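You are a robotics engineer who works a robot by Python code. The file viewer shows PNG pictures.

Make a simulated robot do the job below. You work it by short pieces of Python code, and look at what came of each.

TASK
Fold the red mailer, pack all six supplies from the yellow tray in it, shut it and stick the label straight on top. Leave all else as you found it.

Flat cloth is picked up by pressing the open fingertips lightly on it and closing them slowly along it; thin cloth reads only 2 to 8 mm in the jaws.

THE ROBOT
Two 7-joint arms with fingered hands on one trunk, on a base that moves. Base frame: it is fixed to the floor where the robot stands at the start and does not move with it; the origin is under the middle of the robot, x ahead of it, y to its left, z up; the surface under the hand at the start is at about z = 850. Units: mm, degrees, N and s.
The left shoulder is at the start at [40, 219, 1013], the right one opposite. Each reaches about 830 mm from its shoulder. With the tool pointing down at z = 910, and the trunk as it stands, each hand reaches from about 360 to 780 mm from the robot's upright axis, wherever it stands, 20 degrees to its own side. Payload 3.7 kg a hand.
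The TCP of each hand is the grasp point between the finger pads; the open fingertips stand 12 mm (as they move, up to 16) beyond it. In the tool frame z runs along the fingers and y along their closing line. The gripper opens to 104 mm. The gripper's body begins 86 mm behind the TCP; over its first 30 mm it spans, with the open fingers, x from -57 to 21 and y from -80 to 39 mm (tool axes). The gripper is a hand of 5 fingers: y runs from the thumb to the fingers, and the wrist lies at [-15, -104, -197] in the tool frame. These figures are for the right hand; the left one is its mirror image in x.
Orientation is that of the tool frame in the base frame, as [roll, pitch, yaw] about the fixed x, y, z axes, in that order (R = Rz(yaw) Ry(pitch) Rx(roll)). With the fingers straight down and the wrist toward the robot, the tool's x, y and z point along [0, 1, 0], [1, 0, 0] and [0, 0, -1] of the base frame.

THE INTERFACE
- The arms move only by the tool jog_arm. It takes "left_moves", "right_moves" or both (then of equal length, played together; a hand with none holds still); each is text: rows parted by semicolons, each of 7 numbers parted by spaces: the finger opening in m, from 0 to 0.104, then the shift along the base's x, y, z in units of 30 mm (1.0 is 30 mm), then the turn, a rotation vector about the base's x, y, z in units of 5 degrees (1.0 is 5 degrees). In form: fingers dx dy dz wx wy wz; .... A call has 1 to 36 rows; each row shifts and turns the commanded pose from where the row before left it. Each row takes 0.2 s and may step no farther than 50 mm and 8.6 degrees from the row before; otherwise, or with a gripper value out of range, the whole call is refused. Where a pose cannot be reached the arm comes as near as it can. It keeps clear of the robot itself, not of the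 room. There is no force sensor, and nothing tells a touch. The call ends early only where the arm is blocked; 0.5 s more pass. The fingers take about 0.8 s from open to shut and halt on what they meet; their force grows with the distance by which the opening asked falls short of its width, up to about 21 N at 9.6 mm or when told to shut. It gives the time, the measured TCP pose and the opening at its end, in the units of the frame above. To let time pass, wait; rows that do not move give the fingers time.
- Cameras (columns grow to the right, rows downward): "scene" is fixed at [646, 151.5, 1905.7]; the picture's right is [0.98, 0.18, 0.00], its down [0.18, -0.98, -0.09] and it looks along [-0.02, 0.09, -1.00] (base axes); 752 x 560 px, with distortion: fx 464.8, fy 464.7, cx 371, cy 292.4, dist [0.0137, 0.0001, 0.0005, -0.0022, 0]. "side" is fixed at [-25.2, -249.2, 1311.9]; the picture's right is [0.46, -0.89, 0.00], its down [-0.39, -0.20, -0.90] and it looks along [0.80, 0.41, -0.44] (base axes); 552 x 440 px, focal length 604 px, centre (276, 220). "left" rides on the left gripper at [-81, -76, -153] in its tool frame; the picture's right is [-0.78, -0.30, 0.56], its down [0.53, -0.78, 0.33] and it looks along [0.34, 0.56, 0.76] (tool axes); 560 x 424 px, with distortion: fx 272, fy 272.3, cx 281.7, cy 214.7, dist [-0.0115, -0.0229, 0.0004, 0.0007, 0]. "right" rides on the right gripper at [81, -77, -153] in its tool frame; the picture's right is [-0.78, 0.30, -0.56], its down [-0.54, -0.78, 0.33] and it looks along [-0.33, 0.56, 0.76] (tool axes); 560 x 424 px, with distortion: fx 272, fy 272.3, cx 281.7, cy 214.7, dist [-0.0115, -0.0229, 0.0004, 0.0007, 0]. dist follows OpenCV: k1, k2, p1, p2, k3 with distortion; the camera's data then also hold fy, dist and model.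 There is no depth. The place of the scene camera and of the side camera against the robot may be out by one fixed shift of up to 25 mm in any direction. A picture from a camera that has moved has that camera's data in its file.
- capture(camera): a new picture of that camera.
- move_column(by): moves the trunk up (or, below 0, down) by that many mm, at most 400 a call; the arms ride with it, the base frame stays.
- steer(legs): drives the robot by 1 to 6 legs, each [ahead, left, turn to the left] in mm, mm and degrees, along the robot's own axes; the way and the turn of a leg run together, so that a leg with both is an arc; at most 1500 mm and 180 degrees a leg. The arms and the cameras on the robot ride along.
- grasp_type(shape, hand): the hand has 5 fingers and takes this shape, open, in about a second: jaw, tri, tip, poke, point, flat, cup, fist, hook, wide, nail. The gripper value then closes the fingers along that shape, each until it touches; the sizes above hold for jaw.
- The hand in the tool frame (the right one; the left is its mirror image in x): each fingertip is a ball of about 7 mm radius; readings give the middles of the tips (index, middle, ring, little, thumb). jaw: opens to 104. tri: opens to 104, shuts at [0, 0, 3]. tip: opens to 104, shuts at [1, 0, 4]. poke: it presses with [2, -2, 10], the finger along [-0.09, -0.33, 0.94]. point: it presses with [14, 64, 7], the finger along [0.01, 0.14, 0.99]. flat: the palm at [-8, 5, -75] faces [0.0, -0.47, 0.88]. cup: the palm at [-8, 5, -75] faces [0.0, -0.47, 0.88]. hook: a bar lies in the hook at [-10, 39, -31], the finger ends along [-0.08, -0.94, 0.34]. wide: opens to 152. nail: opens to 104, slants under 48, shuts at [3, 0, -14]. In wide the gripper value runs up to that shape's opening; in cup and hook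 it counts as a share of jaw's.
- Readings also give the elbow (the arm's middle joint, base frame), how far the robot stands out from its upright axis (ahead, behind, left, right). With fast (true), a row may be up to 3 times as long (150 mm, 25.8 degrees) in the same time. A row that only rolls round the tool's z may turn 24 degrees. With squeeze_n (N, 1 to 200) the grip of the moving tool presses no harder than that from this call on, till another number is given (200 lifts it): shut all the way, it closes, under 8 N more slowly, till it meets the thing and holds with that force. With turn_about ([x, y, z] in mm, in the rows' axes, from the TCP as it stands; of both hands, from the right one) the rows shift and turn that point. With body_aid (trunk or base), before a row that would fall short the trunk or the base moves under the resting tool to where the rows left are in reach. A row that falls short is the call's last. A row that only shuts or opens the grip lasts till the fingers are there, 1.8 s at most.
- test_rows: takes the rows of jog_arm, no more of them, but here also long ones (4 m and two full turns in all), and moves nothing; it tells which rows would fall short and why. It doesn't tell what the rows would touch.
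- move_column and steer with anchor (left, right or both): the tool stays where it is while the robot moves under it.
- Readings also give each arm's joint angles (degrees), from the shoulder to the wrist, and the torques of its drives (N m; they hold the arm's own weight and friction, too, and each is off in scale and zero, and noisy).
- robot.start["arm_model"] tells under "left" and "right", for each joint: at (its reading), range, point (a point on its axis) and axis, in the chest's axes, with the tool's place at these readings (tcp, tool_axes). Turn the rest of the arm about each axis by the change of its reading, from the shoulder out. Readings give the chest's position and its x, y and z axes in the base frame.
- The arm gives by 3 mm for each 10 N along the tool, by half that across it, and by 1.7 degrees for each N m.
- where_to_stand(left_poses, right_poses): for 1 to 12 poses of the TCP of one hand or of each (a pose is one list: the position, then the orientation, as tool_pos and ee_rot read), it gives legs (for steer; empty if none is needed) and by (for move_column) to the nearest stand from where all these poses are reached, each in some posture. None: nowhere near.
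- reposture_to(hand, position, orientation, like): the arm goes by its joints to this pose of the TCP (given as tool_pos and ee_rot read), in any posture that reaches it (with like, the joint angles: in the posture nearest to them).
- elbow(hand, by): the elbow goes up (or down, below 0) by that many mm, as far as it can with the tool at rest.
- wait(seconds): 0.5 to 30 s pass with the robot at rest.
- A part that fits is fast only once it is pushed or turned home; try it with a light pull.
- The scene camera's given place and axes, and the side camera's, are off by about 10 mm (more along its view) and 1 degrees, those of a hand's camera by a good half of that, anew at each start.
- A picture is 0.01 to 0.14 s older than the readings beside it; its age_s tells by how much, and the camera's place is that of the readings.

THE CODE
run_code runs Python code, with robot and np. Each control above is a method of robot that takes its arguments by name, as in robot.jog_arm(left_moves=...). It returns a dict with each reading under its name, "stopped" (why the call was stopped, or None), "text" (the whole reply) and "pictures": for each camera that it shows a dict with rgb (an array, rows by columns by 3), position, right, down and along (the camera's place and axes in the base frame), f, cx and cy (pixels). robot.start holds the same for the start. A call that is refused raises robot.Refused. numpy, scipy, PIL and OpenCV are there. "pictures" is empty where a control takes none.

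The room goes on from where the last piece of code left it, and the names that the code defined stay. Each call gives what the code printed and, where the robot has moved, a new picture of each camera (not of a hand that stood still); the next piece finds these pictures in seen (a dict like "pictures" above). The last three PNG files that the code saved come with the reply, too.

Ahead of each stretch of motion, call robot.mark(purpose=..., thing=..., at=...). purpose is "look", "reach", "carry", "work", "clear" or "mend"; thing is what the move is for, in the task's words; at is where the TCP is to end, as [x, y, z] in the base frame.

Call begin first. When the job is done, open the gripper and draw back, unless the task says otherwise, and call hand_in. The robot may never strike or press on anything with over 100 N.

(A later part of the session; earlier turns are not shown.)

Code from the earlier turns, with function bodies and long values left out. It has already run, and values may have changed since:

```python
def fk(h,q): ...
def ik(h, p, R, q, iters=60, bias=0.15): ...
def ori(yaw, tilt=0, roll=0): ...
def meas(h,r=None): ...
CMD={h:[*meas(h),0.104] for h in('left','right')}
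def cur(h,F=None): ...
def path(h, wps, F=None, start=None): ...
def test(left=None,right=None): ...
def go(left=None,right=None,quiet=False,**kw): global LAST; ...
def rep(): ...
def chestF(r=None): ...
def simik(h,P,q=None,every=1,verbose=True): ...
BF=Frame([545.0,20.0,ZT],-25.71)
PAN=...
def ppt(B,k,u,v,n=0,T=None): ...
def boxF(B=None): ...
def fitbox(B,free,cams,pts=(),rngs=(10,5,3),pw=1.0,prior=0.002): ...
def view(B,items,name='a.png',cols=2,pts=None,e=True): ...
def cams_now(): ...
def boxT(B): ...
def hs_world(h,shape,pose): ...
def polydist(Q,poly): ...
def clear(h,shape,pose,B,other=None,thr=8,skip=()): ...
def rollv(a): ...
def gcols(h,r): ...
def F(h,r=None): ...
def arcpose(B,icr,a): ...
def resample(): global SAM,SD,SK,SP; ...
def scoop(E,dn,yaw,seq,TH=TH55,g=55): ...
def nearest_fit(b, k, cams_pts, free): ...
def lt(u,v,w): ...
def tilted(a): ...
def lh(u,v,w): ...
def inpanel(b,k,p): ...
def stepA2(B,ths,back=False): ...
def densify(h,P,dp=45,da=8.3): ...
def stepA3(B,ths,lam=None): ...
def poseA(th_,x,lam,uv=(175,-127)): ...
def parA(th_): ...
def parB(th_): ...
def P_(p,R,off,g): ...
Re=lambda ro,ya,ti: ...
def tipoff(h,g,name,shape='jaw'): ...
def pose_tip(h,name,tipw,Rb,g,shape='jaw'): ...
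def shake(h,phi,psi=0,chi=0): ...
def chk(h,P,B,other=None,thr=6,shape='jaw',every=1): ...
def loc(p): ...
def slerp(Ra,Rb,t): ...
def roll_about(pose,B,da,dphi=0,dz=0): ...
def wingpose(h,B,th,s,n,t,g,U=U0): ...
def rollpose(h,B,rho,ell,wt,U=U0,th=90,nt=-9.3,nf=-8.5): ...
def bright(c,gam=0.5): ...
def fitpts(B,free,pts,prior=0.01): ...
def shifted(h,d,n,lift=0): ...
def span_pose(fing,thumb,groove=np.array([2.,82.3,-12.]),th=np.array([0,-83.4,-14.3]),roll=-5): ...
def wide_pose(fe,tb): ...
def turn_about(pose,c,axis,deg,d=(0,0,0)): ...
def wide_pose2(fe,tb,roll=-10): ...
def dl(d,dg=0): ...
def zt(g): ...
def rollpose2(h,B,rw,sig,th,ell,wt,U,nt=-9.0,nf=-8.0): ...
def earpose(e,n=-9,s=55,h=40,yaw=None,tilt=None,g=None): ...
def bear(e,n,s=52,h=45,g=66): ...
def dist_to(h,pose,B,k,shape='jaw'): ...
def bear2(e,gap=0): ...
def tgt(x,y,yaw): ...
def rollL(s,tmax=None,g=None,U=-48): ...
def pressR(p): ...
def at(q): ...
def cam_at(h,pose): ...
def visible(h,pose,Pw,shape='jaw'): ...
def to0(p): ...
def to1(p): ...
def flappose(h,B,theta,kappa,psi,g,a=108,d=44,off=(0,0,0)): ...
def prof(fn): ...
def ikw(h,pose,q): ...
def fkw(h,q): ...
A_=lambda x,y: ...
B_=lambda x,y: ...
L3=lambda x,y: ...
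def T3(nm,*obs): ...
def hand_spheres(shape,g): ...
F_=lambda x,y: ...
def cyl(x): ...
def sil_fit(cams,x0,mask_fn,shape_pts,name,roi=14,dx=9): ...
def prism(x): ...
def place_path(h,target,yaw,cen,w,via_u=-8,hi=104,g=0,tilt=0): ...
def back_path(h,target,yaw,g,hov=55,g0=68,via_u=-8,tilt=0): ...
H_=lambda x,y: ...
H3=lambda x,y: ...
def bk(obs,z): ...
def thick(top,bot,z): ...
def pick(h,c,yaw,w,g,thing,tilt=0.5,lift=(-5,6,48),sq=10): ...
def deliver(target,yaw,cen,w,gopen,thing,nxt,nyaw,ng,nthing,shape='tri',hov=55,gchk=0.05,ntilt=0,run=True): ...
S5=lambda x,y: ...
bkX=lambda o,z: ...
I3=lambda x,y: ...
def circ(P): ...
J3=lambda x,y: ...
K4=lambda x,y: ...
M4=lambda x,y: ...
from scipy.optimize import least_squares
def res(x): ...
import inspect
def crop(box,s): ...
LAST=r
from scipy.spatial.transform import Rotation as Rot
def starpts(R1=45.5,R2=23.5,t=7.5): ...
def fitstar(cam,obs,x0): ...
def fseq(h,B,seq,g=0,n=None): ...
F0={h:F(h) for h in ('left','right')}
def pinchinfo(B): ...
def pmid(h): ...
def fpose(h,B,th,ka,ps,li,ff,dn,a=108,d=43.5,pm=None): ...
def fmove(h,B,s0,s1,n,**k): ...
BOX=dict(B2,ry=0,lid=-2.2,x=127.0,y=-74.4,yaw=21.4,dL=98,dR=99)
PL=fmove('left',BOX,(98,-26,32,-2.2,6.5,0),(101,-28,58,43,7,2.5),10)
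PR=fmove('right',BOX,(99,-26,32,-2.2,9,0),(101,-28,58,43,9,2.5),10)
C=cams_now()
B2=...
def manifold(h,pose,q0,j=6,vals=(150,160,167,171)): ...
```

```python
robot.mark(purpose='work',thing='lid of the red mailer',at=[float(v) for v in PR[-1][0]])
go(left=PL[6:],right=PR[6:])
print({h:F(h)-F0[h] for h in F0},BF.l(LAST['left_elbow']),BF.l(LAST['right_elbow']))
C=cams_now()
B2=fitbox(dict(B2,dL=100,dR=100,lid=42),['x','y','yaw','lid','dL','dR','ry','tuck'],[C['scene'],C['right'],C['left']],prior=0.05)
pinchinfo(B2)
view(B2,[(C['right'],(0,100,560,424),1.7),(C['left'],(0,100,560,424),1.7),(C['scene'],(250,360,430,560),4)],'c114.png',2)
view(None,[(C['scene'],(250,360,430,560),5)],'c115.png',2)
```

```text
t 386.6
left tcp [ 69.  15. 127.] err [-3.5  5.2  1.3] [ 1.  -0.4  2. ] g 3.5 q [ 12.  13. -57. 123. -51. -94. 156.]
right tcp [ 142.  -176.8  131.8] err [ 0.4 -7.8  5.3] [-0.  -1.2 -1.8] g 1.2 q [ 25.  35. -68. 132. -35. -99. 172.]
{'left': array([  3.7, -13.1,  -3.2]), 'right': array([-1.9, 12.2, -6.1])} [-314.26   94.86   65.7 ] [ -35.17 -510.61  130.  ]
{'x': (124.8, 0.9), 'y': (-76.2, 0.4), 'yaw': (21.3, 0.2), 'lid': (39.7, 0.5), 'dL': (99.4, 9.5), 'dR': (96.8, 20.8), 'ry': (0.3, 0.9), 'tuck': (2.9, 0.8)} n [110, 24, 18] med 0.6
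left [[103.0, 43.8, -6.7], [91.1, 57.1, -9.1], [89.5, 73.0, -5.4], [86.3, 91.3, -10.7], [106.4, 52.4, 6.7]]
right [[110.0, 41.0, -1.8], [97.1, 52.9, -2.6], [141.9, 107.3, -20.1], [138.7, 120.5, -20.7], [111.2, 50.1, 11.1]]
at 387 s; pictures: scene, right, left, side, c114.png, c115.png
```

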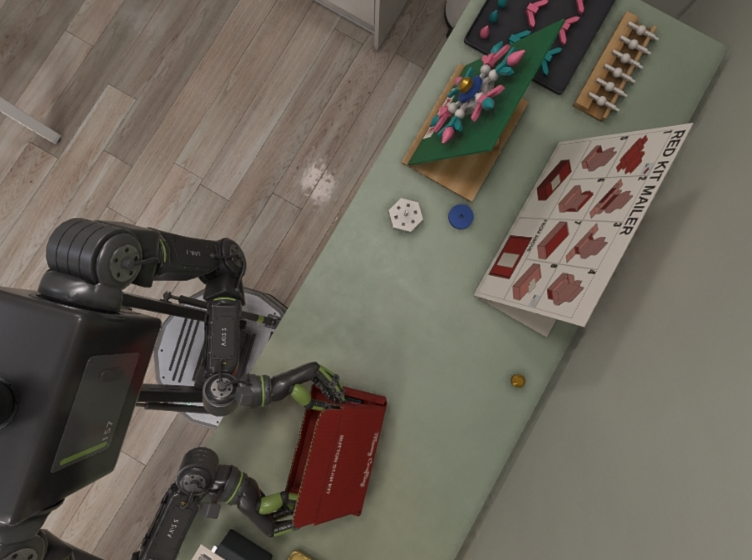

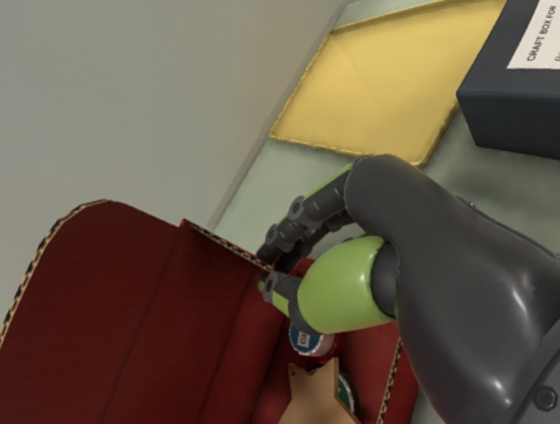

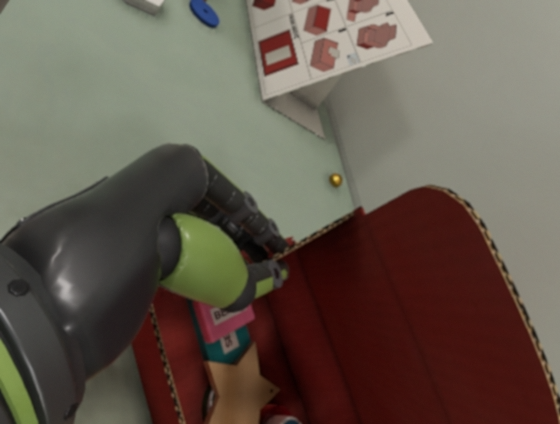

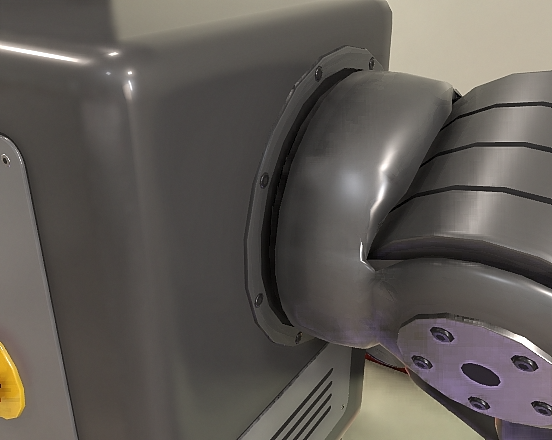

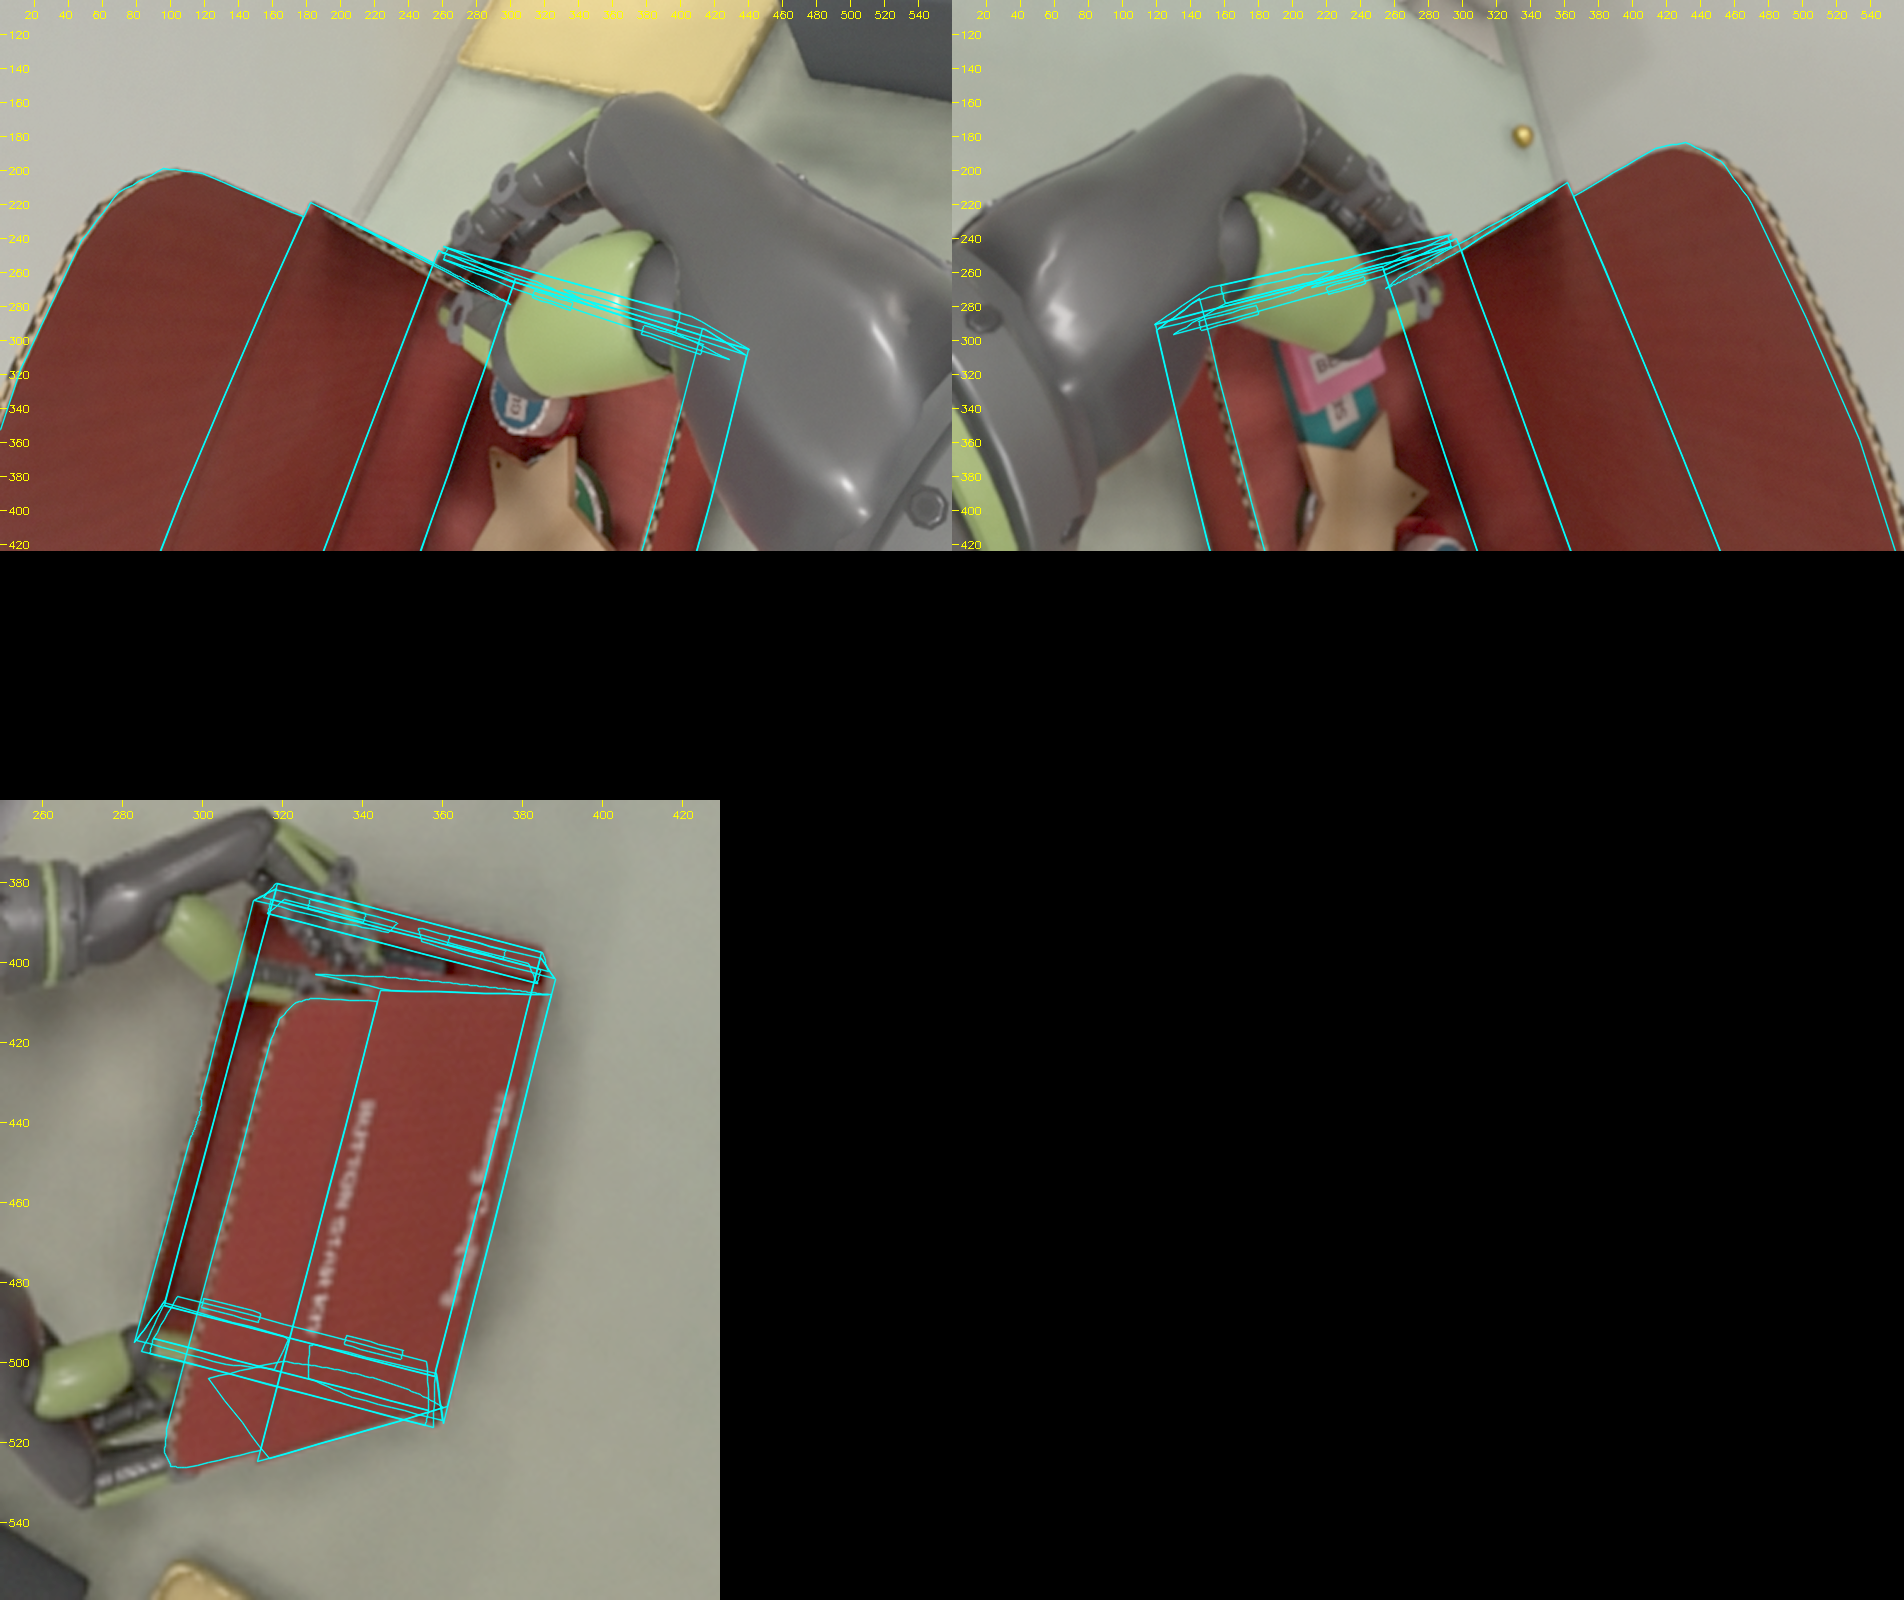

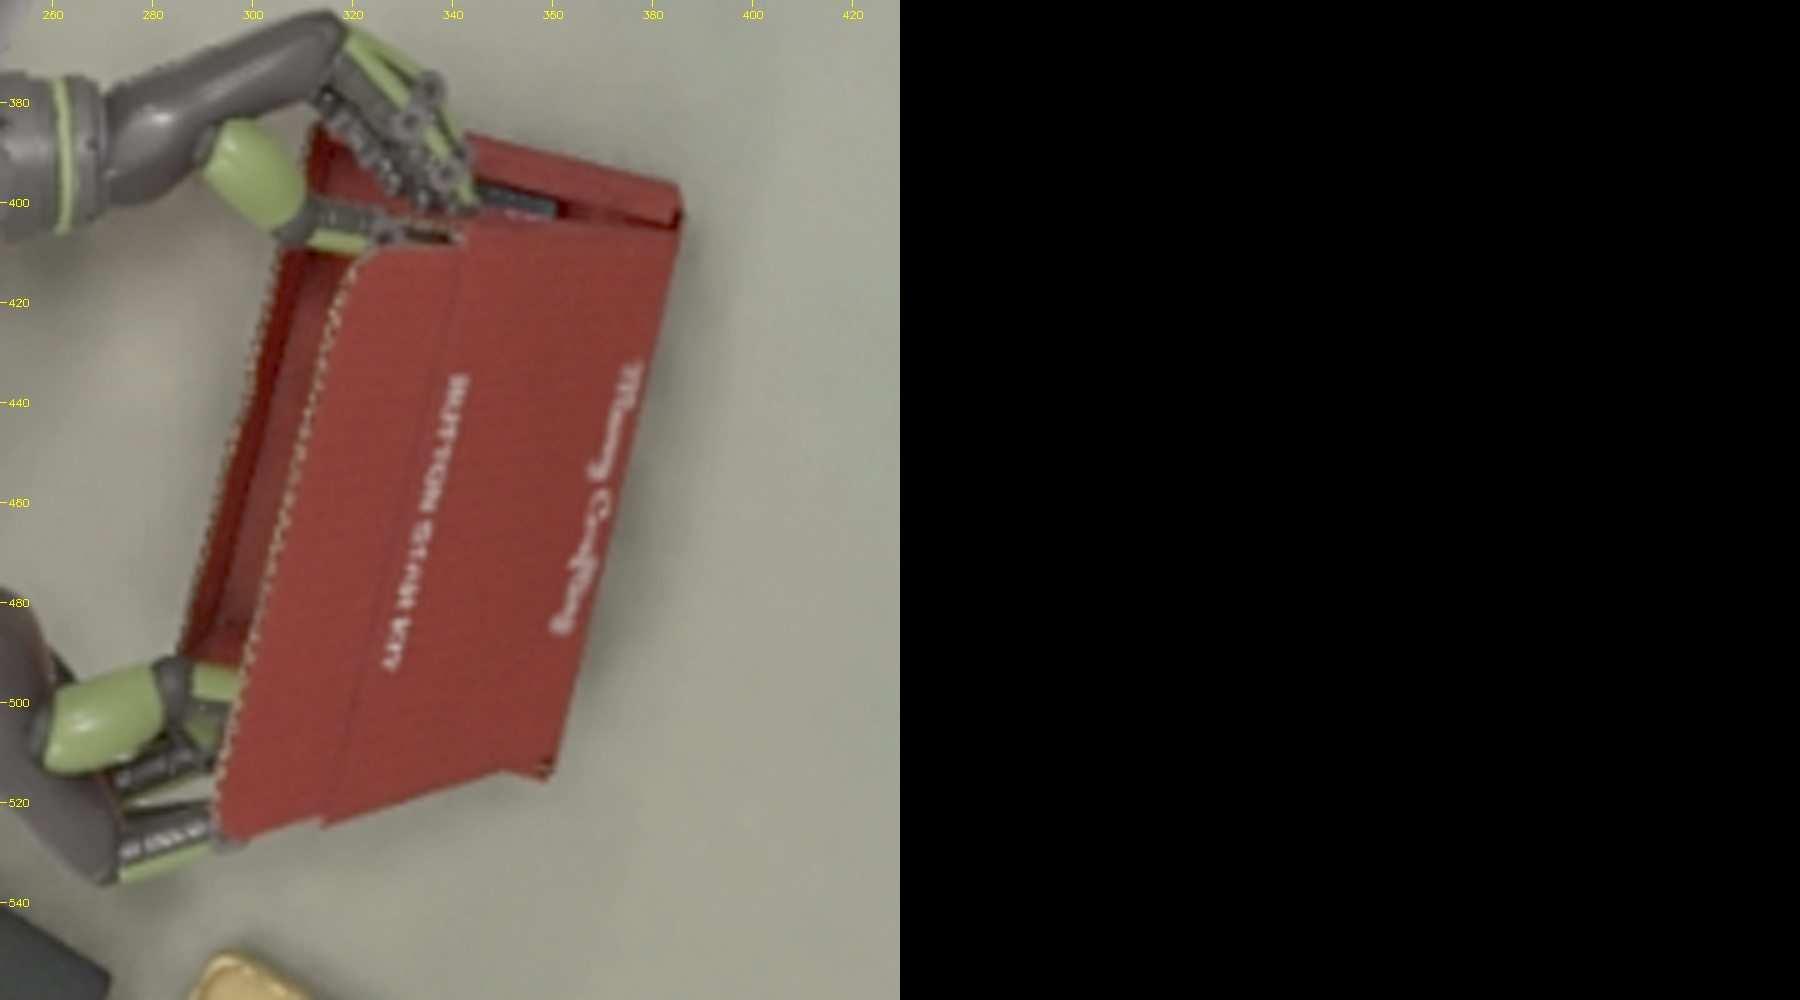

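```python
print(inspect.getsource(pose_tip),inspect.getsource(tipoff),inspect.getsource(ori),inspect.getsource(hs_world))
B3=fitbox(dict(B2,ry=0,lid=41,dL=100,dR=101,y=-75.5),['x','y','yaw','lid','tuck'],[C['scene']],prior=0.05)
B3=fitbox(B3,['x','y','yaw','lid','tuck'],[C['scene'],C['right'],C['left']],prior=0.05,rngs=(4,3))
pinchinfo(B3)
BOX=dict(B3); X=boxF()
print(X.l(CMD['left'][0]),X.l(CMD['right'][0]),X.l(meas('left')[0]),X.l(meas('right')[0]))
for h in ('left','right'):
    Q,r,nm=hs_world(h,'jaw' if h=='left' else 'tri',CMD[h]); 
    print(h,{n:X.l(q).round().tolist() for q,n in zip(Q,nm) if n[:3] in ('cam','wri','for')})
print(sorted(set(nm)))
```

```text
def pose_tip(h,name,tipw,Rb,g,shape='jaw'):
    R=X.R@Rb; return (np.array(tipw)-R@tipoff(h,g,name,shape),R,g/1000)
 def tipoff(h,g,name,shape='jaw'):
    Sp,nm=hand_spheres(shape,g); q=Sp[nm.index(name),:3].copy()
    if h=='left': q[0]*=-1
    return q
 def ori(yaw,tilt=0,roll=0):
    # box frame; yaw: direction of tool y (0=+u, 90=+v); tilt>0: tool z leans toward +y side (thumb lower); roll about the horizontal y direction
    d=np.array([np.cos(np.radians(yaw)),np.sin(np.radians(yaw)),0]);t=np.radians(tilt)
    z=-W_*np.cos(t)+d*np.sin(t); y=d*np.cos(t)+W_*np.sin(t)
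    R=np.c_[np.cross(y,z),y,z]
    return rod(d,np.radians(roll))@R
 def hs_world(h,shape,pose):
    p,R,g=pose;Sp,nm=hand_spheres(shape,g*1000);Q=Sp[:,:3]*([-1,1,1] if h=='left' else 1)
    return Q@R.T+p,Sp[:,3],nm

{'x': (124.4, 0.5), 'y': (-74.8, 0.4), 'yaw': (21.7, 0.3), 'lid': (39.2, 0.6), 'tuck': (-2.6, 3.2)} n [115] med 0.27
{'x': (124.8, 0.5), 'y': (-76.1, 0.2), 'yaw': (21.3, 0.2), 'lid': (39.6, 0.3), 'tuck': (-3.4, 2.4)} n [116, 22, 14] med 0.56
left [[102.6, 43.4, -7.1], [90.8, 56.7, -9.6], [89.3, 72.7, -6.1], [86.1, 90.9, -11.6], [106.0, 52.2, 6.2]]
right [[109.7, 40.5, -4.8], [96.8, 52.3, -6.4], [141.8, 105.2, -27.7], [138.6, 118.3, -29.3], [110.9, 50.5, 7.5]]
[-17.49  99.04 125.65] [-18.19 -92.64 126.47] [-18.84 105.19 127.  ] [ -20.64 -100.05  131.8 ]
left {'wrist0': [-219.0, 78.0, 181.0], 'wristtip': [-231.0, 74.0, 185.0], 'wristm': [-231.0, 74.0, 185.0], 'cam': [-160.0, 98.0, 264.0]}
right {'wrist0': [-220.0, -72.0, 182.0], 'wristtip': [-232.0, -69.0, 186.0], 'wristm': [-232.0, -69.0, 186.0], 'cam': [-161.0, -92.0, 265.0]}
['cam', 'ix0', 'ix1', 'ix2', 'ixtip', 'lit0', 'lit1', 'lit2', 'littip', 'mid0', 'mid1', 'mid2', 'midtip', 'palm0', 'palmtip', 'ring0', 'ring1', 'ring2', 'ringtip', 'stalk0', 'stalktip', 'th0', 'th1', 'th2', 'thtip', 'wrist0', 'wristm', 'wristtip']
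at 387 s; pictures: none, as the robot has not moved
```

```python
for g in (50,80,104):
    Sp,nm=hand_spheres('tri',g); print(g,{n:Sp[nm.index(n)].round().tolist() for n in ('thtip','th2','th1','th0','ixtip','ix2','ix1','ix0','palmtip','palm0')})
def tuckpose(B,lid,tau,s,tilt,g,v=0,yaw=10,pen=0,roll=0):
    b=dict(B,lid=lid,tuck=tau)
    return pose_tip('right','thtip',ppt(b,'tuck',297.6+s,v,-8.3+pen),ori(yaw,tilt,roll),g,'tri'),b
LP=('left','jaw',(meas('left')[0]+X.R@np.array([0,8,0]),CMD['left'][1],0.004))
q=LAST['right_joint angles']
PS=[]
for lid,tau,s,tilt,g in [(40,0,57,12,60),(40,20,56,14,60),(41,45,54,17,60),(42,68,52,20,60),(48,85,50,25,60),(56,100,48,28,60),(66,105,47,30,60),(70,103,47,30,60)]:
    p,b=tuckpose(BOX,lid,tau,s,tilt,g); PS.append((p,b))
    print(lid,tau,X.l(p[0]).round(),X.l(ppt(b,'tuck',362.8,0)).round(),clear('right','tri',p,b,other=LP if tau<70 else None,thr=25,skip=('thtip',)))
o=simik('right',[p for p,b in PS],q=[70,60,-90,120,10,-80,110])
```

```text
50 {'thtip': [0.0, -32.0, 3.0, 8.0], 'th2': [0.0, -39.0, -18.0, 10.0], 'th1': [0.0, -42.0, -53.0, 11.0], 'th0': [0.0, -33.0, -98.0, 16.0], 'ixtip': [8.0, 32.0, 4.0, 7.0], 'ix2': [8.0, 37.0, -11.0, 8.0], 'ix1': [7.0, 40.0, -36.0, 10.0], 'ix0': [9.0, 29.0, -83.0, 11.0], 'palmtip': [7.0, 20.0, -88.0, 15.0], 'palm0': [1.0, -45.0, -125.0, 17.0]}
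80 {'thtip': [0.0, -48.0, 3.0, 8.0], 'th2': [0.0, -46.0, -17.0, 10.0], 'th1': [0.0, -44.0, -53.0, 11.0], 'th0': [0.0, -33.0, -98.0, 16.0], 'ixtip': [8.0, 47.0, 4.0, 7.0], 'ix2': [8.0, 45.0, -12.0, 8.0], 'ix1': [7.0, 41.0, -37.0, 10.0], 'ix0': [9.0, 29.0, -83.0, 11.0], 'palmtip': [7.0, 20.0, -88.0, 15.0], 'palm0': [1.0, -45.0, -125.0, 17.0]}
104 {'thtip': [0.0, -60.0, 3.0, 8.0], 'th2': [0.0, -52.0, -17.0, 10.0], 'th1': [0.0, -45.0, -53.0, 11.0], 'th0': [0.0, -33.0, -98.0, 16.0], 'ixtip': [8.0, 59.0, 4.0, 7.0], 'ix2': [8.0, 52.0, -12.0, 8.0], 'ix1': [7.0, 42.0, -38.0, 10.0], 'ix0': [9.0, 29.0, -83.0, 11.0], 'palmtip': [7.0, 20.0, -88.0, 15.0], 'palm0': [1.0, -45.0, -125.0, 17.0]}
40 0 [  3.   6. 255.] [-44.  -0. 246.] {'tuck': (1, 'th2')}
40 20 [-13.   6. 243.] [-60.  -0. 230.] {'tuck': (3, 'th2')}
41 45 [-26.   6. 221.] [-73.  -0. 201.] {'tuck': (6, 'th2')}
42 68 [-29.   6. 199.] [-73.  -0. 172.] {'lid': (16, 'ixtip'), 'tuck': (8, 'th2'), 'other': (21, 'cam')}
48 85 [-34.   6. 173.] [-73.  -0. 139.] {'lid': (11, 'ixtip'), 'tuck': (8, 'th2')}
56 100 [-35.   6. 146.] [-67.  -0. 107.] {'lid': (9, 'ixtip'), 'tuck': (8, 'th2')}
66 105 [-38.   5. 119.] [-65.  -0.  79.] {'lid': (2, 'ring2'), 'tuck': (3, 'ring2')}
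70 103 [-41.   5. 109.] [-67.  -0.  69.] {'fw': (17, 'th2'), 'lid': (1, 'ring2'), 'tuck': (3, 'ring2')}
0 [125. -69. 255.] [100.  31. -89. 121.  52. -83.  83.] 0.0 0.0 [  99. -436.  420.] [  11. -157.  426.]
1 [111. -75. 243.] [102.  31. -94. 126.  48. -82.  89.] 0.0 0.0 [  97. -438.  429.] [  -9. -165.  409.]
2 [ 98. -80. 221.] [ 99.  31. -98. 131.  40. -85.  95.] 0.0 0.0 [  99. -436.  415.] [ -28. -175.  379.]
3 [ 96. -81. 199.] [ 94.  30. -99. 133.  30. -87.  97.] 0.0 0.0 [ 102. -435.  387.] [ -38. -180.  349.]
4 [ 91. -83. 173.] [ 83.  31. -99. 135.  15. -91.  96.] 0.0 0.0 [ 100. -437.  335.] [ -53. -188.  308.]
5 [ 91. -84. 146.] [ 70.  32. -95. 134.   2. -92.  90.] 0.0 0.0 [  85. -448.  273.] [ -59. -192.  271.]
6 [ 87. -85. 119.] [ 55.  32. -88. 132. -10. -90.  82.] 0.0 0.0 [  54. -462.  213.] [ -67. -196.  238.]
7 [ 84. -86. 109.] [ 45.  32. -80. 132. -14. -87.  75.] 0.0 0.0 [  28. -470.  177.] [ -69. -197.  228.]
at 387 s; pictures: none, as the robot has not moved
```

```python
def tuckpose(B,lid,tau,s,tilt,g,v=0,yaw=5,pen=0,roll=0):
    b=dict(B,lid=lid,tuck=tau)
    return pose_tip('right','thtip',ppt(b,'tuck',297.6+s,v,-8.3+pen),ori(yaw,tilt,roll),g,'jaw'),b
PS=[]
for lid,tau,s,tilt,g in [(40,0,57,10,70),(40,20,56,12,70),(41,45,54,16,70),(42,68,52,20,66),(48,85,50,25,62),(56,100,48,28,60),(66,105,47,30,60),(70,103,47,30,60)]:
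    p,b=tuckpose(BOX,lid,tau,s,tilt,g); PS.append((p,b))
    print(lid,tau,X.l(p[0]).round(),clear('right','jaw',p,b,other=LP if tau<70 else None,thr=25,skip=('thtip',)))
def backpose(B,yaw,tilt,roll,g,w=56,v=0,gap=0):
    R=X.R@ori(yaw,tilt,roll); Q,r,nm=hs_world('left','jaw',(np.zeros(3),R,g/1000))
    Rb,tb=boxT(B)['bw']; L=Q@Rb; near=[i for i,n in enumerate(nm) if n.endswith('tip') and n[:2] in('ix','mi','th','ri','li')]
    i=max(near,key=lambda i:L[i,2]+r[i])
    c=ppt(B,'bw',77.2+w-1.5,v,-(1.5+r[i]+gap))
    return (c-Q[i],R,g/1000),nm[i]
res=[]
for yaw in (-50,-70,-90,-110):
  for tilt in (0,20,40):
    for roll in (-30,-15,0,15,30):
        p,nmx=backpose(BOX,yaw,tilt,roll,0)
        c=clear('left','jaw',p,dict(BOX,lid=40),thr=200,skip=()); 
        lidc=min(c['lid'][0],c['dL'][0]); 
        oc=min(clear('left','jaw',p,b,other=('right','jaw',pr),thr=300).get('other',(300,))[0] for pr,b in PS[3:])
        q,ep,ea,pts=ikw('left',p,[50,50,-60,100,10,-60,100]) if False else simik('left',[p],q=[50,50,-60,100,10,-60,100],verbose=False)[0][:4]
        if lidc>8 and c['bw'][0]>-1 and oc>15 and ep<1: print(yaw,tilt,roll,nmx,'lid',c['lid'],'oth',oc,'tab',c['table'][0],q.round())
```

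```text
40 0 [  8.   4. 254.] {'tuck': (2, 'th2')}
40 20 [ -7.   4. 243.] {'tuck': (5, 'th2')}
41 45 [-20.   3. 222.] {'tuck': (7, 'th2')}
42 68 [-25.   3. 200.] {'lid': (22, 'ixtip'), 'tuck': (8, 'th2'), 'other': (15, 'cam')}
48 85 [-33.   3. 173.] {'lid': (14, 'ixtip'), 'tuck': (8, 'th2')}
56 100 [-34.   3. 146.] {'lid': (10, 'ixtip'), 'tuck': (8, 'th2')}
66 105 [-38.   3. 119.] {'lid': (6, 'ixtip'), 'tuck': (7, 'th2')}
70 103 [-41.   3. 109.] {'fw': (17, 'th2'), 'lid': (3, 'ixtip'), 'tuck': (6, 'th2')}
at 387 s; pictures: none, as the robot has not moved
```

```python
for yaw in (-50,-70,-90,-110):
  for tilt in (0,25,50):
    for roll in (-25,0,25):
        p,nmx=backpose(BOX,yaw,tilt,roll,0)
        c=clear('left','jaw',p,dict(BOX,lid=40),thr=200,skip=()); 
        oc=min(clear('left','jaw',p,b,other=('right','jaw',pr),thr=300).get('other',(300,)) for pr,b in PS[3:])
        q,ep,ea,el=simik('left',[p],q=[50,50,-60,100,10,-60,100],verbose=False)[0][:4]
        print(yaw,tilt,roll,nmx,'lid',c['lid'],'bw',c['bw'],'oth',oc,'tab',c['table'][0],q.round(),round(ep))
```

```text
-50 0 -25 thtip lid (-8, 'th2') bw (-7, 'th2') oth (12, 'cam') tab 39 [ 68.  14. -75.  55. 100. -53. -13.] 0
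-50 0 0 thtip lid (-10, 'th1') bw (-9, 'th2') oth (-31, 'cam') tab 47 [ 74.  16. -86.  75.  68. -49.  13.] 0
-50 0 25 thtip lid (-15, 'wrist0') bw (-9, 'th2') oth (-46, 'wristm') tab 45 [ 70.  12. -88.  85.  33. -63.  26.] 0
-50 25 -25 thtip lid (-12, 'cam') bw (-9, 'th2') oth (37, 'cam') tab 45 [  83.   24. -117.   76.   34.   10.   80.] 0
-50 25 0 thtip lid (-24, 'wrist0') bw (-9, 'th2') oth (4, 'cam') tab 48 [ 71.  28. -95.  88.  31. -19.  48.] 0
-50 25 25 thtip lid (-16, 'wrist0') bw (-8, 'th2') oth (-15, 'cam') tab 48 [ 64.  25. -90.  95.   5. -38.  43.] 0
-50 50 -25 thtip lid (-16, 'palm0') bw (-9, 'th2') oth (58, 'cam') tab 44 [ 36.  25. -57.  80. -28.   8.  96.] 0
-50 50 0 thtip lid (-16, 'palm0') bw (-9, 'th2') oth (32, 'palm0') tab 44 [ 35.  26. -58.  85. -51.   3.  93.] 0
-50 50 25 ixtip lid (-16, 'palm0') bw (-9, 'th2') oth (12, 'palmtip') tab 33 [ 34.  27. -60.  89. -81.  -2.  99.] 0
-70 0 -25 ixtip lid (-2, 'th2') bw (-2, 'th2') oth (48, 'cam') tab 37 [ 71.   1. -69.  26. 108. -74. -47.] 0
-70 0 0 ixtip lid (-8, 'th2') bw (-8, 'th2') oth (6, 'cam') tab 48 [ 76.  17. -89.  67.  93. -48. -24.] 0
-70 0 25 thtip lid (-12, 'th0') bw (-9, 'th2') oth (-18, 'cam') tab 45 [ 75.  18. -94.  85.  48. -45.   6.] 0
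-70 25 -25 thtip lid (-7, 'th1') bw (-8, 'th1') oth (71, 'cam') tab 45 [  78.   17. -111.   53.   -3.   41.  106.] 0
-70 25 0 ixtip lid (-11, 'th1') bw (-10, 'th2') oth (55, 'palm0') tab 42 [  84.   24. -117.   75.    5.   16.   79.] 0
-70 25 25 ixtip lid (-28, 'wrist0') bw (-9, 'th2') oth (20, 'palm0') tab 45 [  78.   29. -107.   89.    6.   -7.   48.] 0
-70 50 -25 thtip lid (-14, 'th0') bw (-10, 'th2') oth (86, 'palmtip') tab 44 [ 53.  24. -75.  59.  -8.  37.  88.] 0
-70 50 0 ixtip lid (-16, 'palm0') bw (-10, 'th1') oth (59, 'palmtip') tab 33 [ 41.  23. -55.  66. -38.  37.  80.] 0
-70 50 25 ixtip lid (-16, 'palm0') bw (-10, 'th1') oth (31, 'ix0') tab 33 [ 31.  18. -37.  73. -63.  40.  69.] 0
-90 0 -25 ixtip lid (5, 'ix2') bw (0, 'ixtip') oth (72, 'cam') tab 37 [ 78. -16. -73.   2. 113. -88. -77.] 59
-90 0 0 ixtip lid (-2, 'ix1') bw (-3, 'ix2') oth (38, 'cam') tab 48 [ 74.  10. -82.  51. 105. -61. -57.] 0
-90 0 25 ixtip lid (-9, 'ix1') bw (-8, 'ix2') oth (18, 'palm0') tab 48 [ 106.    6. -143.   81.   10.    5.   71.] 0
-90 25 -25 ixtip lid (5, 'ix2') bw (0, 'ixtip') oth (95, 'ix1') tab 37 [  72.   -4. -107.    5.  -10.   84.   99.] 15
-90 25 0 ixtip lid (-2, 'ix2') bw (-2, 'ix2') oth (65, 'palmtip') tab 42 [  77.   17. -105.   50.  -17.   49.   84.] 0
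-90 25 25 ixtip lid (-9, 'ix1') bw (-7, 'ix2') oth (31, 'palmtip') tab 45 [ 74.  27. -99.  72. -26.  26.  68.] 0
-90 50 -25 ixtip lid (5, 'ix2') bw (-2, 'th2') oth (95, 'ix1') tab 32 [ 62.   8. -88.  21.  -4.  75.  88.] 12
-90 50 0 ixtip lid (-1, 'th0') bw (-2, 'ix2') oth (74, 'ix0') tab 33 [ 57.  10. -66.  28. -27.  72.  70.] 0
-90 50 25 ixtip lid (-9, 'th0') bw (-9, 'th0') oth (51, 'ix0') tab 33 [ 47.  12. -44.  44. -50.  69.  55.] 0
-110 0 -25 ixtip lid (-1, 'ix1') bw (-2, 'ix2') oth (85, 'ix1') tab 37 [ 77.  -7. -80.  17. 113. -89. -79.] 40
-110 0 0 ixtip lid (-8, 'ix1') bw (-8, 'ix2') oth (57, 'palmtip') tab 48 [  81.   -4. -104.   23.  -43.   75.   88.] 0
-110 0 25 ixtip lid (-10, 'ix0') bw (-8, 'ix2') oth (23, 'palmtip') tab 48 [  91.   16. -118.   70.  -39.   31.   85.] 0
-110 25 -25 ixtip lid (3, 'ix2') bw (0, 'ixtip') oth (91, 'ix1') tab 37 [  80.   -0. -130.   22.    8.   87.   90.] 67
-110 25 0 ixtip lid (-4, 'ix2') bw (-4, 'ix2') oth (70, 'ix0') tab 42 [  73.   -6. -109.    3.  -13.   89.   70.] 18
-110 25 25 ixtip lid (-9, 'ix1') bw (-8, 'ix2') oth (42, 'ix0') tab 45 [ 69.  16. -86.  46. -35.  61.  59.] 0
-110 50 -25 ixtip lid (5, 'ix2') bw (0, 'ixtip') oth (95, 'ix2') tab 32 [  66.   -4. -102.    2.    1.   94.   88.] 54
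-110 50 0 ixtip lid (-1, 'ix2') bw (-2, 'ix2') oth (79, 'ix1') tab 33 [ 66.  -5. -79.   2. -22.  97.  62.] 61
-110 50 25 ixtip lid (-8, 'ix2') bw (-8, 'ix2') oth (63, 'ix0') tab 33 [ 64.  -1. -52.   6. -47.  98.  42.] 33
at 387 s; pictures: none, as the robot has not moved
```

```python
def spline(h,knots,F,step=40,da=7.5,start=None,ease=True):
    # smooth curve through (p,R,g) knots in frame F, one pose per row
    from scipy.interpolate import CubicSpline, PchipInterpolator
    K=[cur(h,F) if start is None else start]+[(np.array(k[0],float),k[1],k[2]) for k in knots]
    t=[0]
    for a,b in zip(K[:-1],K[1:]):
        t.append(t[-1]+max(np.linalg.norm(b[0]-a[0])/step,np.degrees(Rot.from_matrix(b[1]@a[1].T).magnitude())/da,0.3))
    t=np.array(t); cs=CubicSpline(t,[k[0] for k in K],bc_type='natural')
    n=int(np.ceil(t[-1]))+(1 if ease else 0)
    tt=np.arange(1,n+1,dtype=float)
    if ease: tt[-1]-=0.6; tt=tt*t[-1]/tt[-1]
    else: tt=tt*t[-1]/n
    out=[]
    for x in tt:
        i=min(np.searchsorted(t,x-1e-9)-1,len(K)-2); f=(x-t[i])/(t[i+1]-t[i])
        out.append((F.w(cs(x)),F.R@slerp(K[i][1],K[i+1][1],f),(K[i][2]+(K[i+1][2]-K[i][2])*f)/1000))
    return out
BOX.update(dL=89.5,dR=89.5,tuck=1)
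pl,Rl,_=cur('left',X); pr,Rr,_=cur('right',X)
RL=path('left',[((pl[0]-1,113,pl[2]+1),Rl,0,8)],X); RR=path('right',[((pr[0]-2,-111,pr[2]+3),Rr,0,10)],X)
LP=('left','jaw',(RL[-1][0],RL[-1][1],0.004))
print(clear('right','jaw',(RR[-1][0],RR[-1][1],0.104),BOX,other=LP,thr=20),clear('right','jaw',(RR[-1][0],RR[-1][1],0.05),BOX,other=LP,thr=20))
TV=-12
pc,_=tuckpose(BOX,39.6,1,58,10,70,v=TV,yaw=12,pen=-14); Rc=X.R.T@pc[1]; print(X.l(pc[0]))
st=(X.l(RR[-1][0]),Rr,104)
GO=spline('right',[((-62,-135,142),slerp(Rr,Rc,0.05),95),((-75,-170,200),slerp(Rr,Rc,0.35),80),((-30,-135,270),slerp(Rr,Rc,0.7),70),((20,-45,278),slerp(Rr,Rc,0.97),70),(X.l(pc[0]),Rc,70)],X,start=st)
print(len(GO),np.degrees(Rot.from_matrix(Rc@Rr.T).magnitude()))
chk('right',GO,BOX,other=LP,thr=15)
PU=[tuckpose(BOX,lid,tau,s,tilt,70,v=TV,yaw=12,pen=pen) for lid,tau,s,tilt,pen in [(39.6,0,58,10,0),(39.8,11,57,11,1),(40,22,56,12,2),(40.4,33,55,14,2),(40.8,44,54,16,3),(41.2,55,52.5,18,3),(41.6,66,51,20,3)]]
chk('right',[p for p,b in PU],[b for p,b in PU],other=LP,thr=30)
t=test(left=RL,right=RR+GO+[p for p,b in PU])
```

```text
{} {'dR': (17, 'th2'), 'oR': (17, 'littip'), 'sR': (17, 'littip')}
[ 18.64  -3.4  263.71]
18 112.25853955831685
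  right 17 [ 19.  -3. 264.] {'tuck': (13, 'thtip')}
  right 0 [  8.  -3. 256.] {'tuck': (-1, 'thtip')}
  right 1 [ -2.  -3. 249.] {'tuck': (-2, 'thtip')}
  right 2 [-10.  -3. 240.] {'tuck': (-3, 'thtip')}
  right 3 [-16.  -4. 231.] {'tuck': (-3, 'thtip')}
  right 4 [-21.  -4. 220.] {'tuck': (-4, 'thtip')}
  right 5 [-22.  -4. 210.] {'lid': (30, 'ixtip'), 'tuck': (-4, 'thtip')}
  right 6 [-22.  -4. 201.] {'lid': (25, 'ixtip'), 'tuck': (-4, 'thtip')}
27 rows: right hand would fall short: row 4, 5, 6, 7, 8, 9, 10, 11, 12, 13 (row 4: joint 4 at its end (1 is at the shoulder); short by 17.0 mm and 3.0 degrees; another posture of the arm reaches the last pose; with body_aid the robot looks for a place from which the rows are in reach)
left fingertips at the last pose, as now bent (base frame): [[620.0, 12.0, 979.0], [615.0, 12.0, 961.0], [603.0, 7.0, 951.0], [590.0, 11.0, 938.0], [610.0, -1.0, 978.0]]
right fingertips at the last pose, as now bent (base frame): [[605.0, -98.0, 1050.0], [611.0, -114.0, 1049.0], [579.0, -135.0, 1112.0], [578.0, -147.0, 1116.0], [593.0, -108.0, 1046.0]]
at 387 s; pictures: scene, side
```

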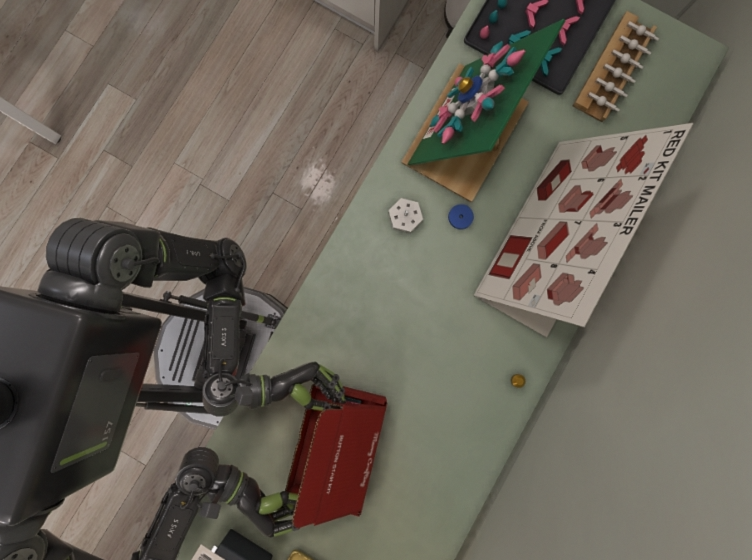

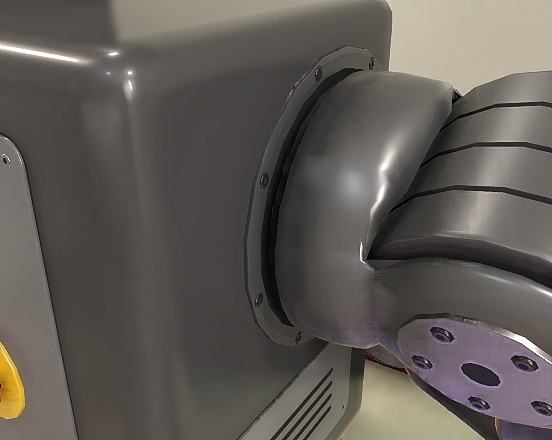

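```python
def shoulder(h):
    c,Rch=chestF(); return np.array(fk(h,LAST[h+'_joint angles'])[2][1])@Rch.T+c
def wdist(h,P):
    S=shoulder(h); o=np.array([-15 if h=='right' else 15,-104,-197.]); return [int(np.linalg.norm(p+R@o-S)) for p,R,g in P]
print(X.l(shoulder('right')),X.l(shoulder('left')),wdist('right',GO),wdist('right',[RR[-1]]))
def optpath(h,shape,st,end,B,other,nk=3,gs=None,cl=14,wmin=250,wmax=590,x0=None,step=40,da=7.5,endfree=1,startfree=0):
    p0,R0_,g0=st; p1,R1,g1=end; S=shoulder(h); o=np.array([-15 if h=='right' else 15,-104,-197.])
    from scipy.interpolate import CubicSpline
    ts=np.linspace(0,1,nk+2); N=22; tt=np.linspace(0,1,N+1)
    gs=np.interp(tt,[0,.3,1],[g0,g0,g1]) if gs is None else np.interp(tt,np.linspace(0,1,len(gs)),gs)
    T=boxT(B); HS=[hand_spheres(shape,g) for g in gs]; mir=[-1,1,1] if h=='left' else 1
    if other: Q2,r2,_=hs_world(*other)
    def poses(x,tt):
        x=x.reshape(nk,6); cp=CubicSpline(ts,np.vstack([p0,x[:,:3],p1]),bc_type='natural'); cr=CubicSpline(ts,np.vstack([np.zeros(3),x[:,3:],np.zeros(3)]),bc_type='natural')
        return [(X.w(cp(t)),X.R@Rot.from_rotvec(np.radians(cr(t))).as_matrix()@slerp(R0_,R1,t)) for t in tt]
    def f(x):
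        P=poses(x,tt); r=[]
        for i,(p,R) in enumerate(P):
            if i==0: continue
            r+=list((p-P[i-1][0])*0.12)+list(np.degrees(Rot.from_matrix(R@P[i-1][1].T).as_rotvec())*0.5)
            if i==N: break
            Sp,nm=HS[i]; Q=(Sp[:,:3]*mir)@R.T+p; rad=Sp[:,3]
            c_=cl if (i>startfree and i<N-endfree) else 4
            for k in ('lid','tuck','dL','dR','oL','oR','sL','sR','fw','bw'):
                Rk,tk=T[k]; r+=list(np.maximum(c_-(polydist((Q-tk)@Rk,PAN[k][1])-rad),0))
            r+=list(np.maximum(25-(Q[:,2]-850-rad),0))
            if other: r+=list(np.maximum(30-(np.linalg.norm(Q[:,None]-Q2,axis=-1)-rad[:,None]-r2).min(1),0))
            d=np.linalg.norm(p+R@o-S); r+=[max(wmin-d,0)*2,max(d-wmax,0)*2]
        return np.array(r)
    s=least_squares(f,np.array(x0,float).ravel(),max_nfev=40,diff_step=None,x_scale=10)
    tf=np.linspace(0,1,200); P=poses(s.x,tf)
    L=np.r_[0,np.cumsum([max(np.linalg.norm(b[0]-a[0])/step,np.degrees(Rot.from_matrix(b[1]@a[1].T).magnitude())/da) for a,b in zip(P[:-1],P[1:])])]
    n=int(np.ceil(L[-1]+0.8)); e=np.r_[0.55,np.ones(n-2),0.55]; ti=np.interp(np.cumsum(e)/e.sum()*L[-1],L,tf)
    print('cost',round(s.cost),s.x.reshape(nk,6).round().tolist())
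    return [(p,R,float(np.interp(t,tt,gs))/1000) for (p,R),t in zip(poses(s.x,ti),ti)]
import time; t0=time.time()
GO=optpath('right','jaw',st,(X.l(pc[0]),Rc,70),BOX,LP,nk=4,x0=[[-55,-160,135,0,0,20],[-30,-210,180,0,0,25],[0,-170,260,0,0,15],[20,-70,285,0,0,5]],wmin=248)
print(time.time()-t0,len(GO),wdist('right',GO)); print([X.l(p[0]).round().tolist() for p in GO])
chk('right',GO,BOX,other=LP,thr=12)
t=test(left=RL,right=RR+GO+[p for p,b in PU])
```

```text
[-432.03 -177.19  371.76] [-424.02  261.04  372.2 ] [247, 217, 196, 183, 177, 176, 179, 184, 192, 204, 220, 241, 265, 290, 314, 334, 347, 352] [284]
cost 109 [[-25.0, -155.0, 146.0, 2.0, -1.0, 4.0], [-15.0, -174.0, 186.0, 3.0, -1.0, 6.0], [1.0, -150.0, 251.0, 2.0, 2.0, 5.0], [19.0, -85.0, 280.0, 1.0, 2.0, 3.0]]
95.8956127166748 16 [275, 263, 255, 250, 248, 248, 249, 252, 259, 270, 285, 301, 316, 329, 343, 352]
[[-22.0, -119.0, 132.0], [-24.0, -134.0, 136.0], [-25.0, -147.0, 142.0], [-25.0, -159.0, 149.0], [-22.0, -167.0, 160.0], [-19.0, -173.0, 173.0], [-14.0, -174.0, 191.0], [-9.0, -170.0, 213.0], [-4.0, -161.0, 235.0], [3.0, -146.0, 255.0], [9.0, -127.0, 269.0], [15.0, -104.0, 277.0], [19.0, -77.0, 280.0], [20.0, -49.0, 276.0], [19.0, -20.0, 269.0], [19.0, -3.0, 264.0]]
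25 rows: every row is in reach
left fingertips at the last pose, as now bent (base frame): [[620.0, 12.0, 979.0], [615.0, 12.0, 961.0], [603.0, 7.0, 951.0], [590.0, 11.0, 938.0], [610.0, -1.0, 978.0]]
right fingertips at the last pose, as now bent (base frame): [[606.0, -98.0, 1050.0], [611.0, -114.0, 1049.0], [579.0, -135.0, 1112.0], [578.0, -147.0, 1117.0], [593.0, -107.0, 1046.0]]
at 387 s; pictures: scene, side
```

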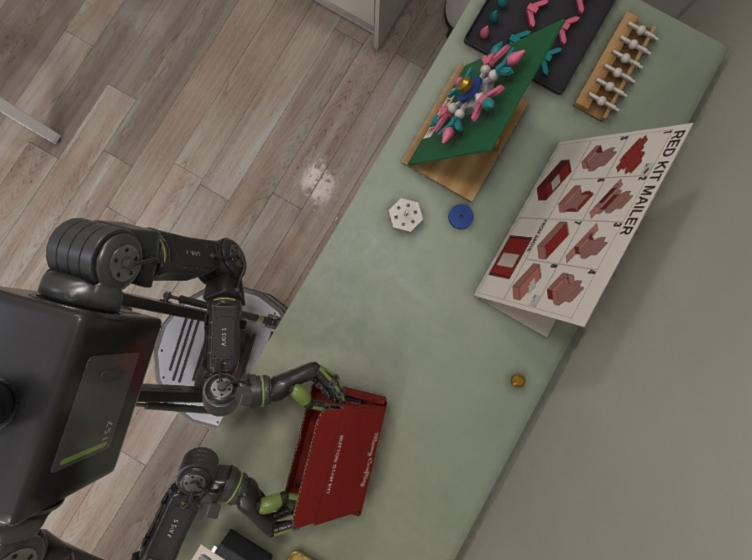

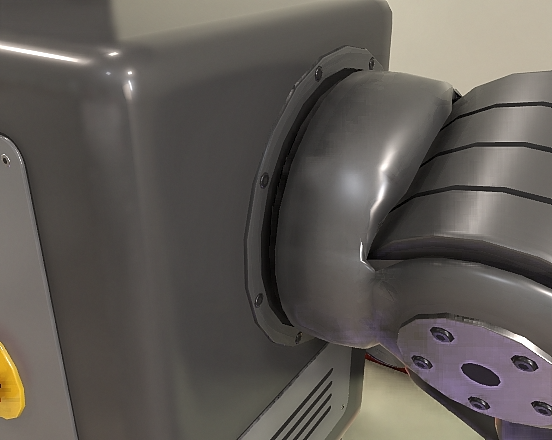

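```python
c_,Rch_=chestF(); q=np.array(LAST['right_joint angles'],float)
for i,(p,R,g) in enumerate(RR+GO):
    q,ep,ea,pts=ik('right',Rch_.T@(p-c_),Rch_.T@R,q,bias=0.0)
    if i%2==0: print(i,q.round(),BF.l(pts[3]@Rch_.T+c_).round())
robot.mark(purpose='clear',thing='right dust flap of the red mailer',at=[float(v) for v in RR[-1][0]])
go(left=RL,right=RR,quiet=True)
print({h:F(h)-F0[h] for h in F0})
r=robot.grasp_type(shape='jaw',hand='right'); LAST=r; CMD['right'][2]=0.104
print(r['stopped'],r['right_grip_width'],r['right_fingertips']); rep()
C=cams_now()
B2=fitbox(dict(BOX),['x','y','yaw','lid','tuck'],[C['scene'],C['right'],C['left']],prior=0.05)
pinchinfo(B2)
view(B2,[(C['right'],(0,100,560,424),1.7),(C['left'],(0,100,560,424),1.7),(C['scene'],(250,360,430,560),4)],'c116.png',2)
```

```text
0 [ 25.  37. -66. 131. -32. -96. 172.] [ -41. -521.  134.]
2 [ 26.  43. -67. 134. -29. -93. 172.] [ -35. -549.  156.]
4 [ 37.  60. -77. 138. -22. -81. 171.] [ -17. -607.  234.]
6 [ 44.  71. -77. 140. -14. -65. 160.] [ -30. -644.  289.]
8 [ 55.  77. -75. 140.   5. -54. 140.] [ -37. -659.  325.]
10 [ 69.  75. -72. 138.  31. -57. 112.] [ -17. -647.  341.]
12 [ 81.  64. -71. 132.  48. -67.  92.] [  29. -603.  353.]
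14 [ 88.  50. -74. 125.  53. -76.  81.] [  72. -539.  370.]
16 [ 92.  36. -79. 119.  53. -83.  74.] [  97. -465.  386.]
{'left': array([ 0.2, -4.4, -0.1]), 'right': array([-2.5, -1. , -0.4])}
None 99.6 [[7.6, 53.9, 3.8], [-9.8, 52.9, 6.3], [-28.1, 54.5, 1.8], [-42.5, 42.1, -12.8], [-0.4, -57.0, 2.1]]
t 388.4
left tcp [ 65.2  20.5 127.8] err [-1.3 -1.9  1.1] [ 0.2 -0.2  0.5] g 2.6 q [  8.  14. -54. 126. -50. -90. 154.]
right tcp [ 147.3 -189.8  130.6] err [ 1.  -2.9  1.1] [ 0.3  0.  -0.1] g 99.6 q [ 21.  38. -63. 134. -33. -95. 170.]
Traceback (most recent call last):
  File "code234", line 10, in <module>
    C=cams_now()
  File "code22", line 110, in cams_now
    return {k:corr(robot.capture(camera=k)['pictures'][k],CAL[k]) for k in names}
              ~~~~^^^^^^^^^^^^^^^^^^^^^^^^^^^^^^^^^^^^^^^^^^^^^^^
  File "code5", line 18, in corr
    c=dict(c); R=Rc(c)
                 ~~^^^
TypeError: 'numpy.ndarray' object is not callable
at 388 s; pictures: scene, right, left, side
```

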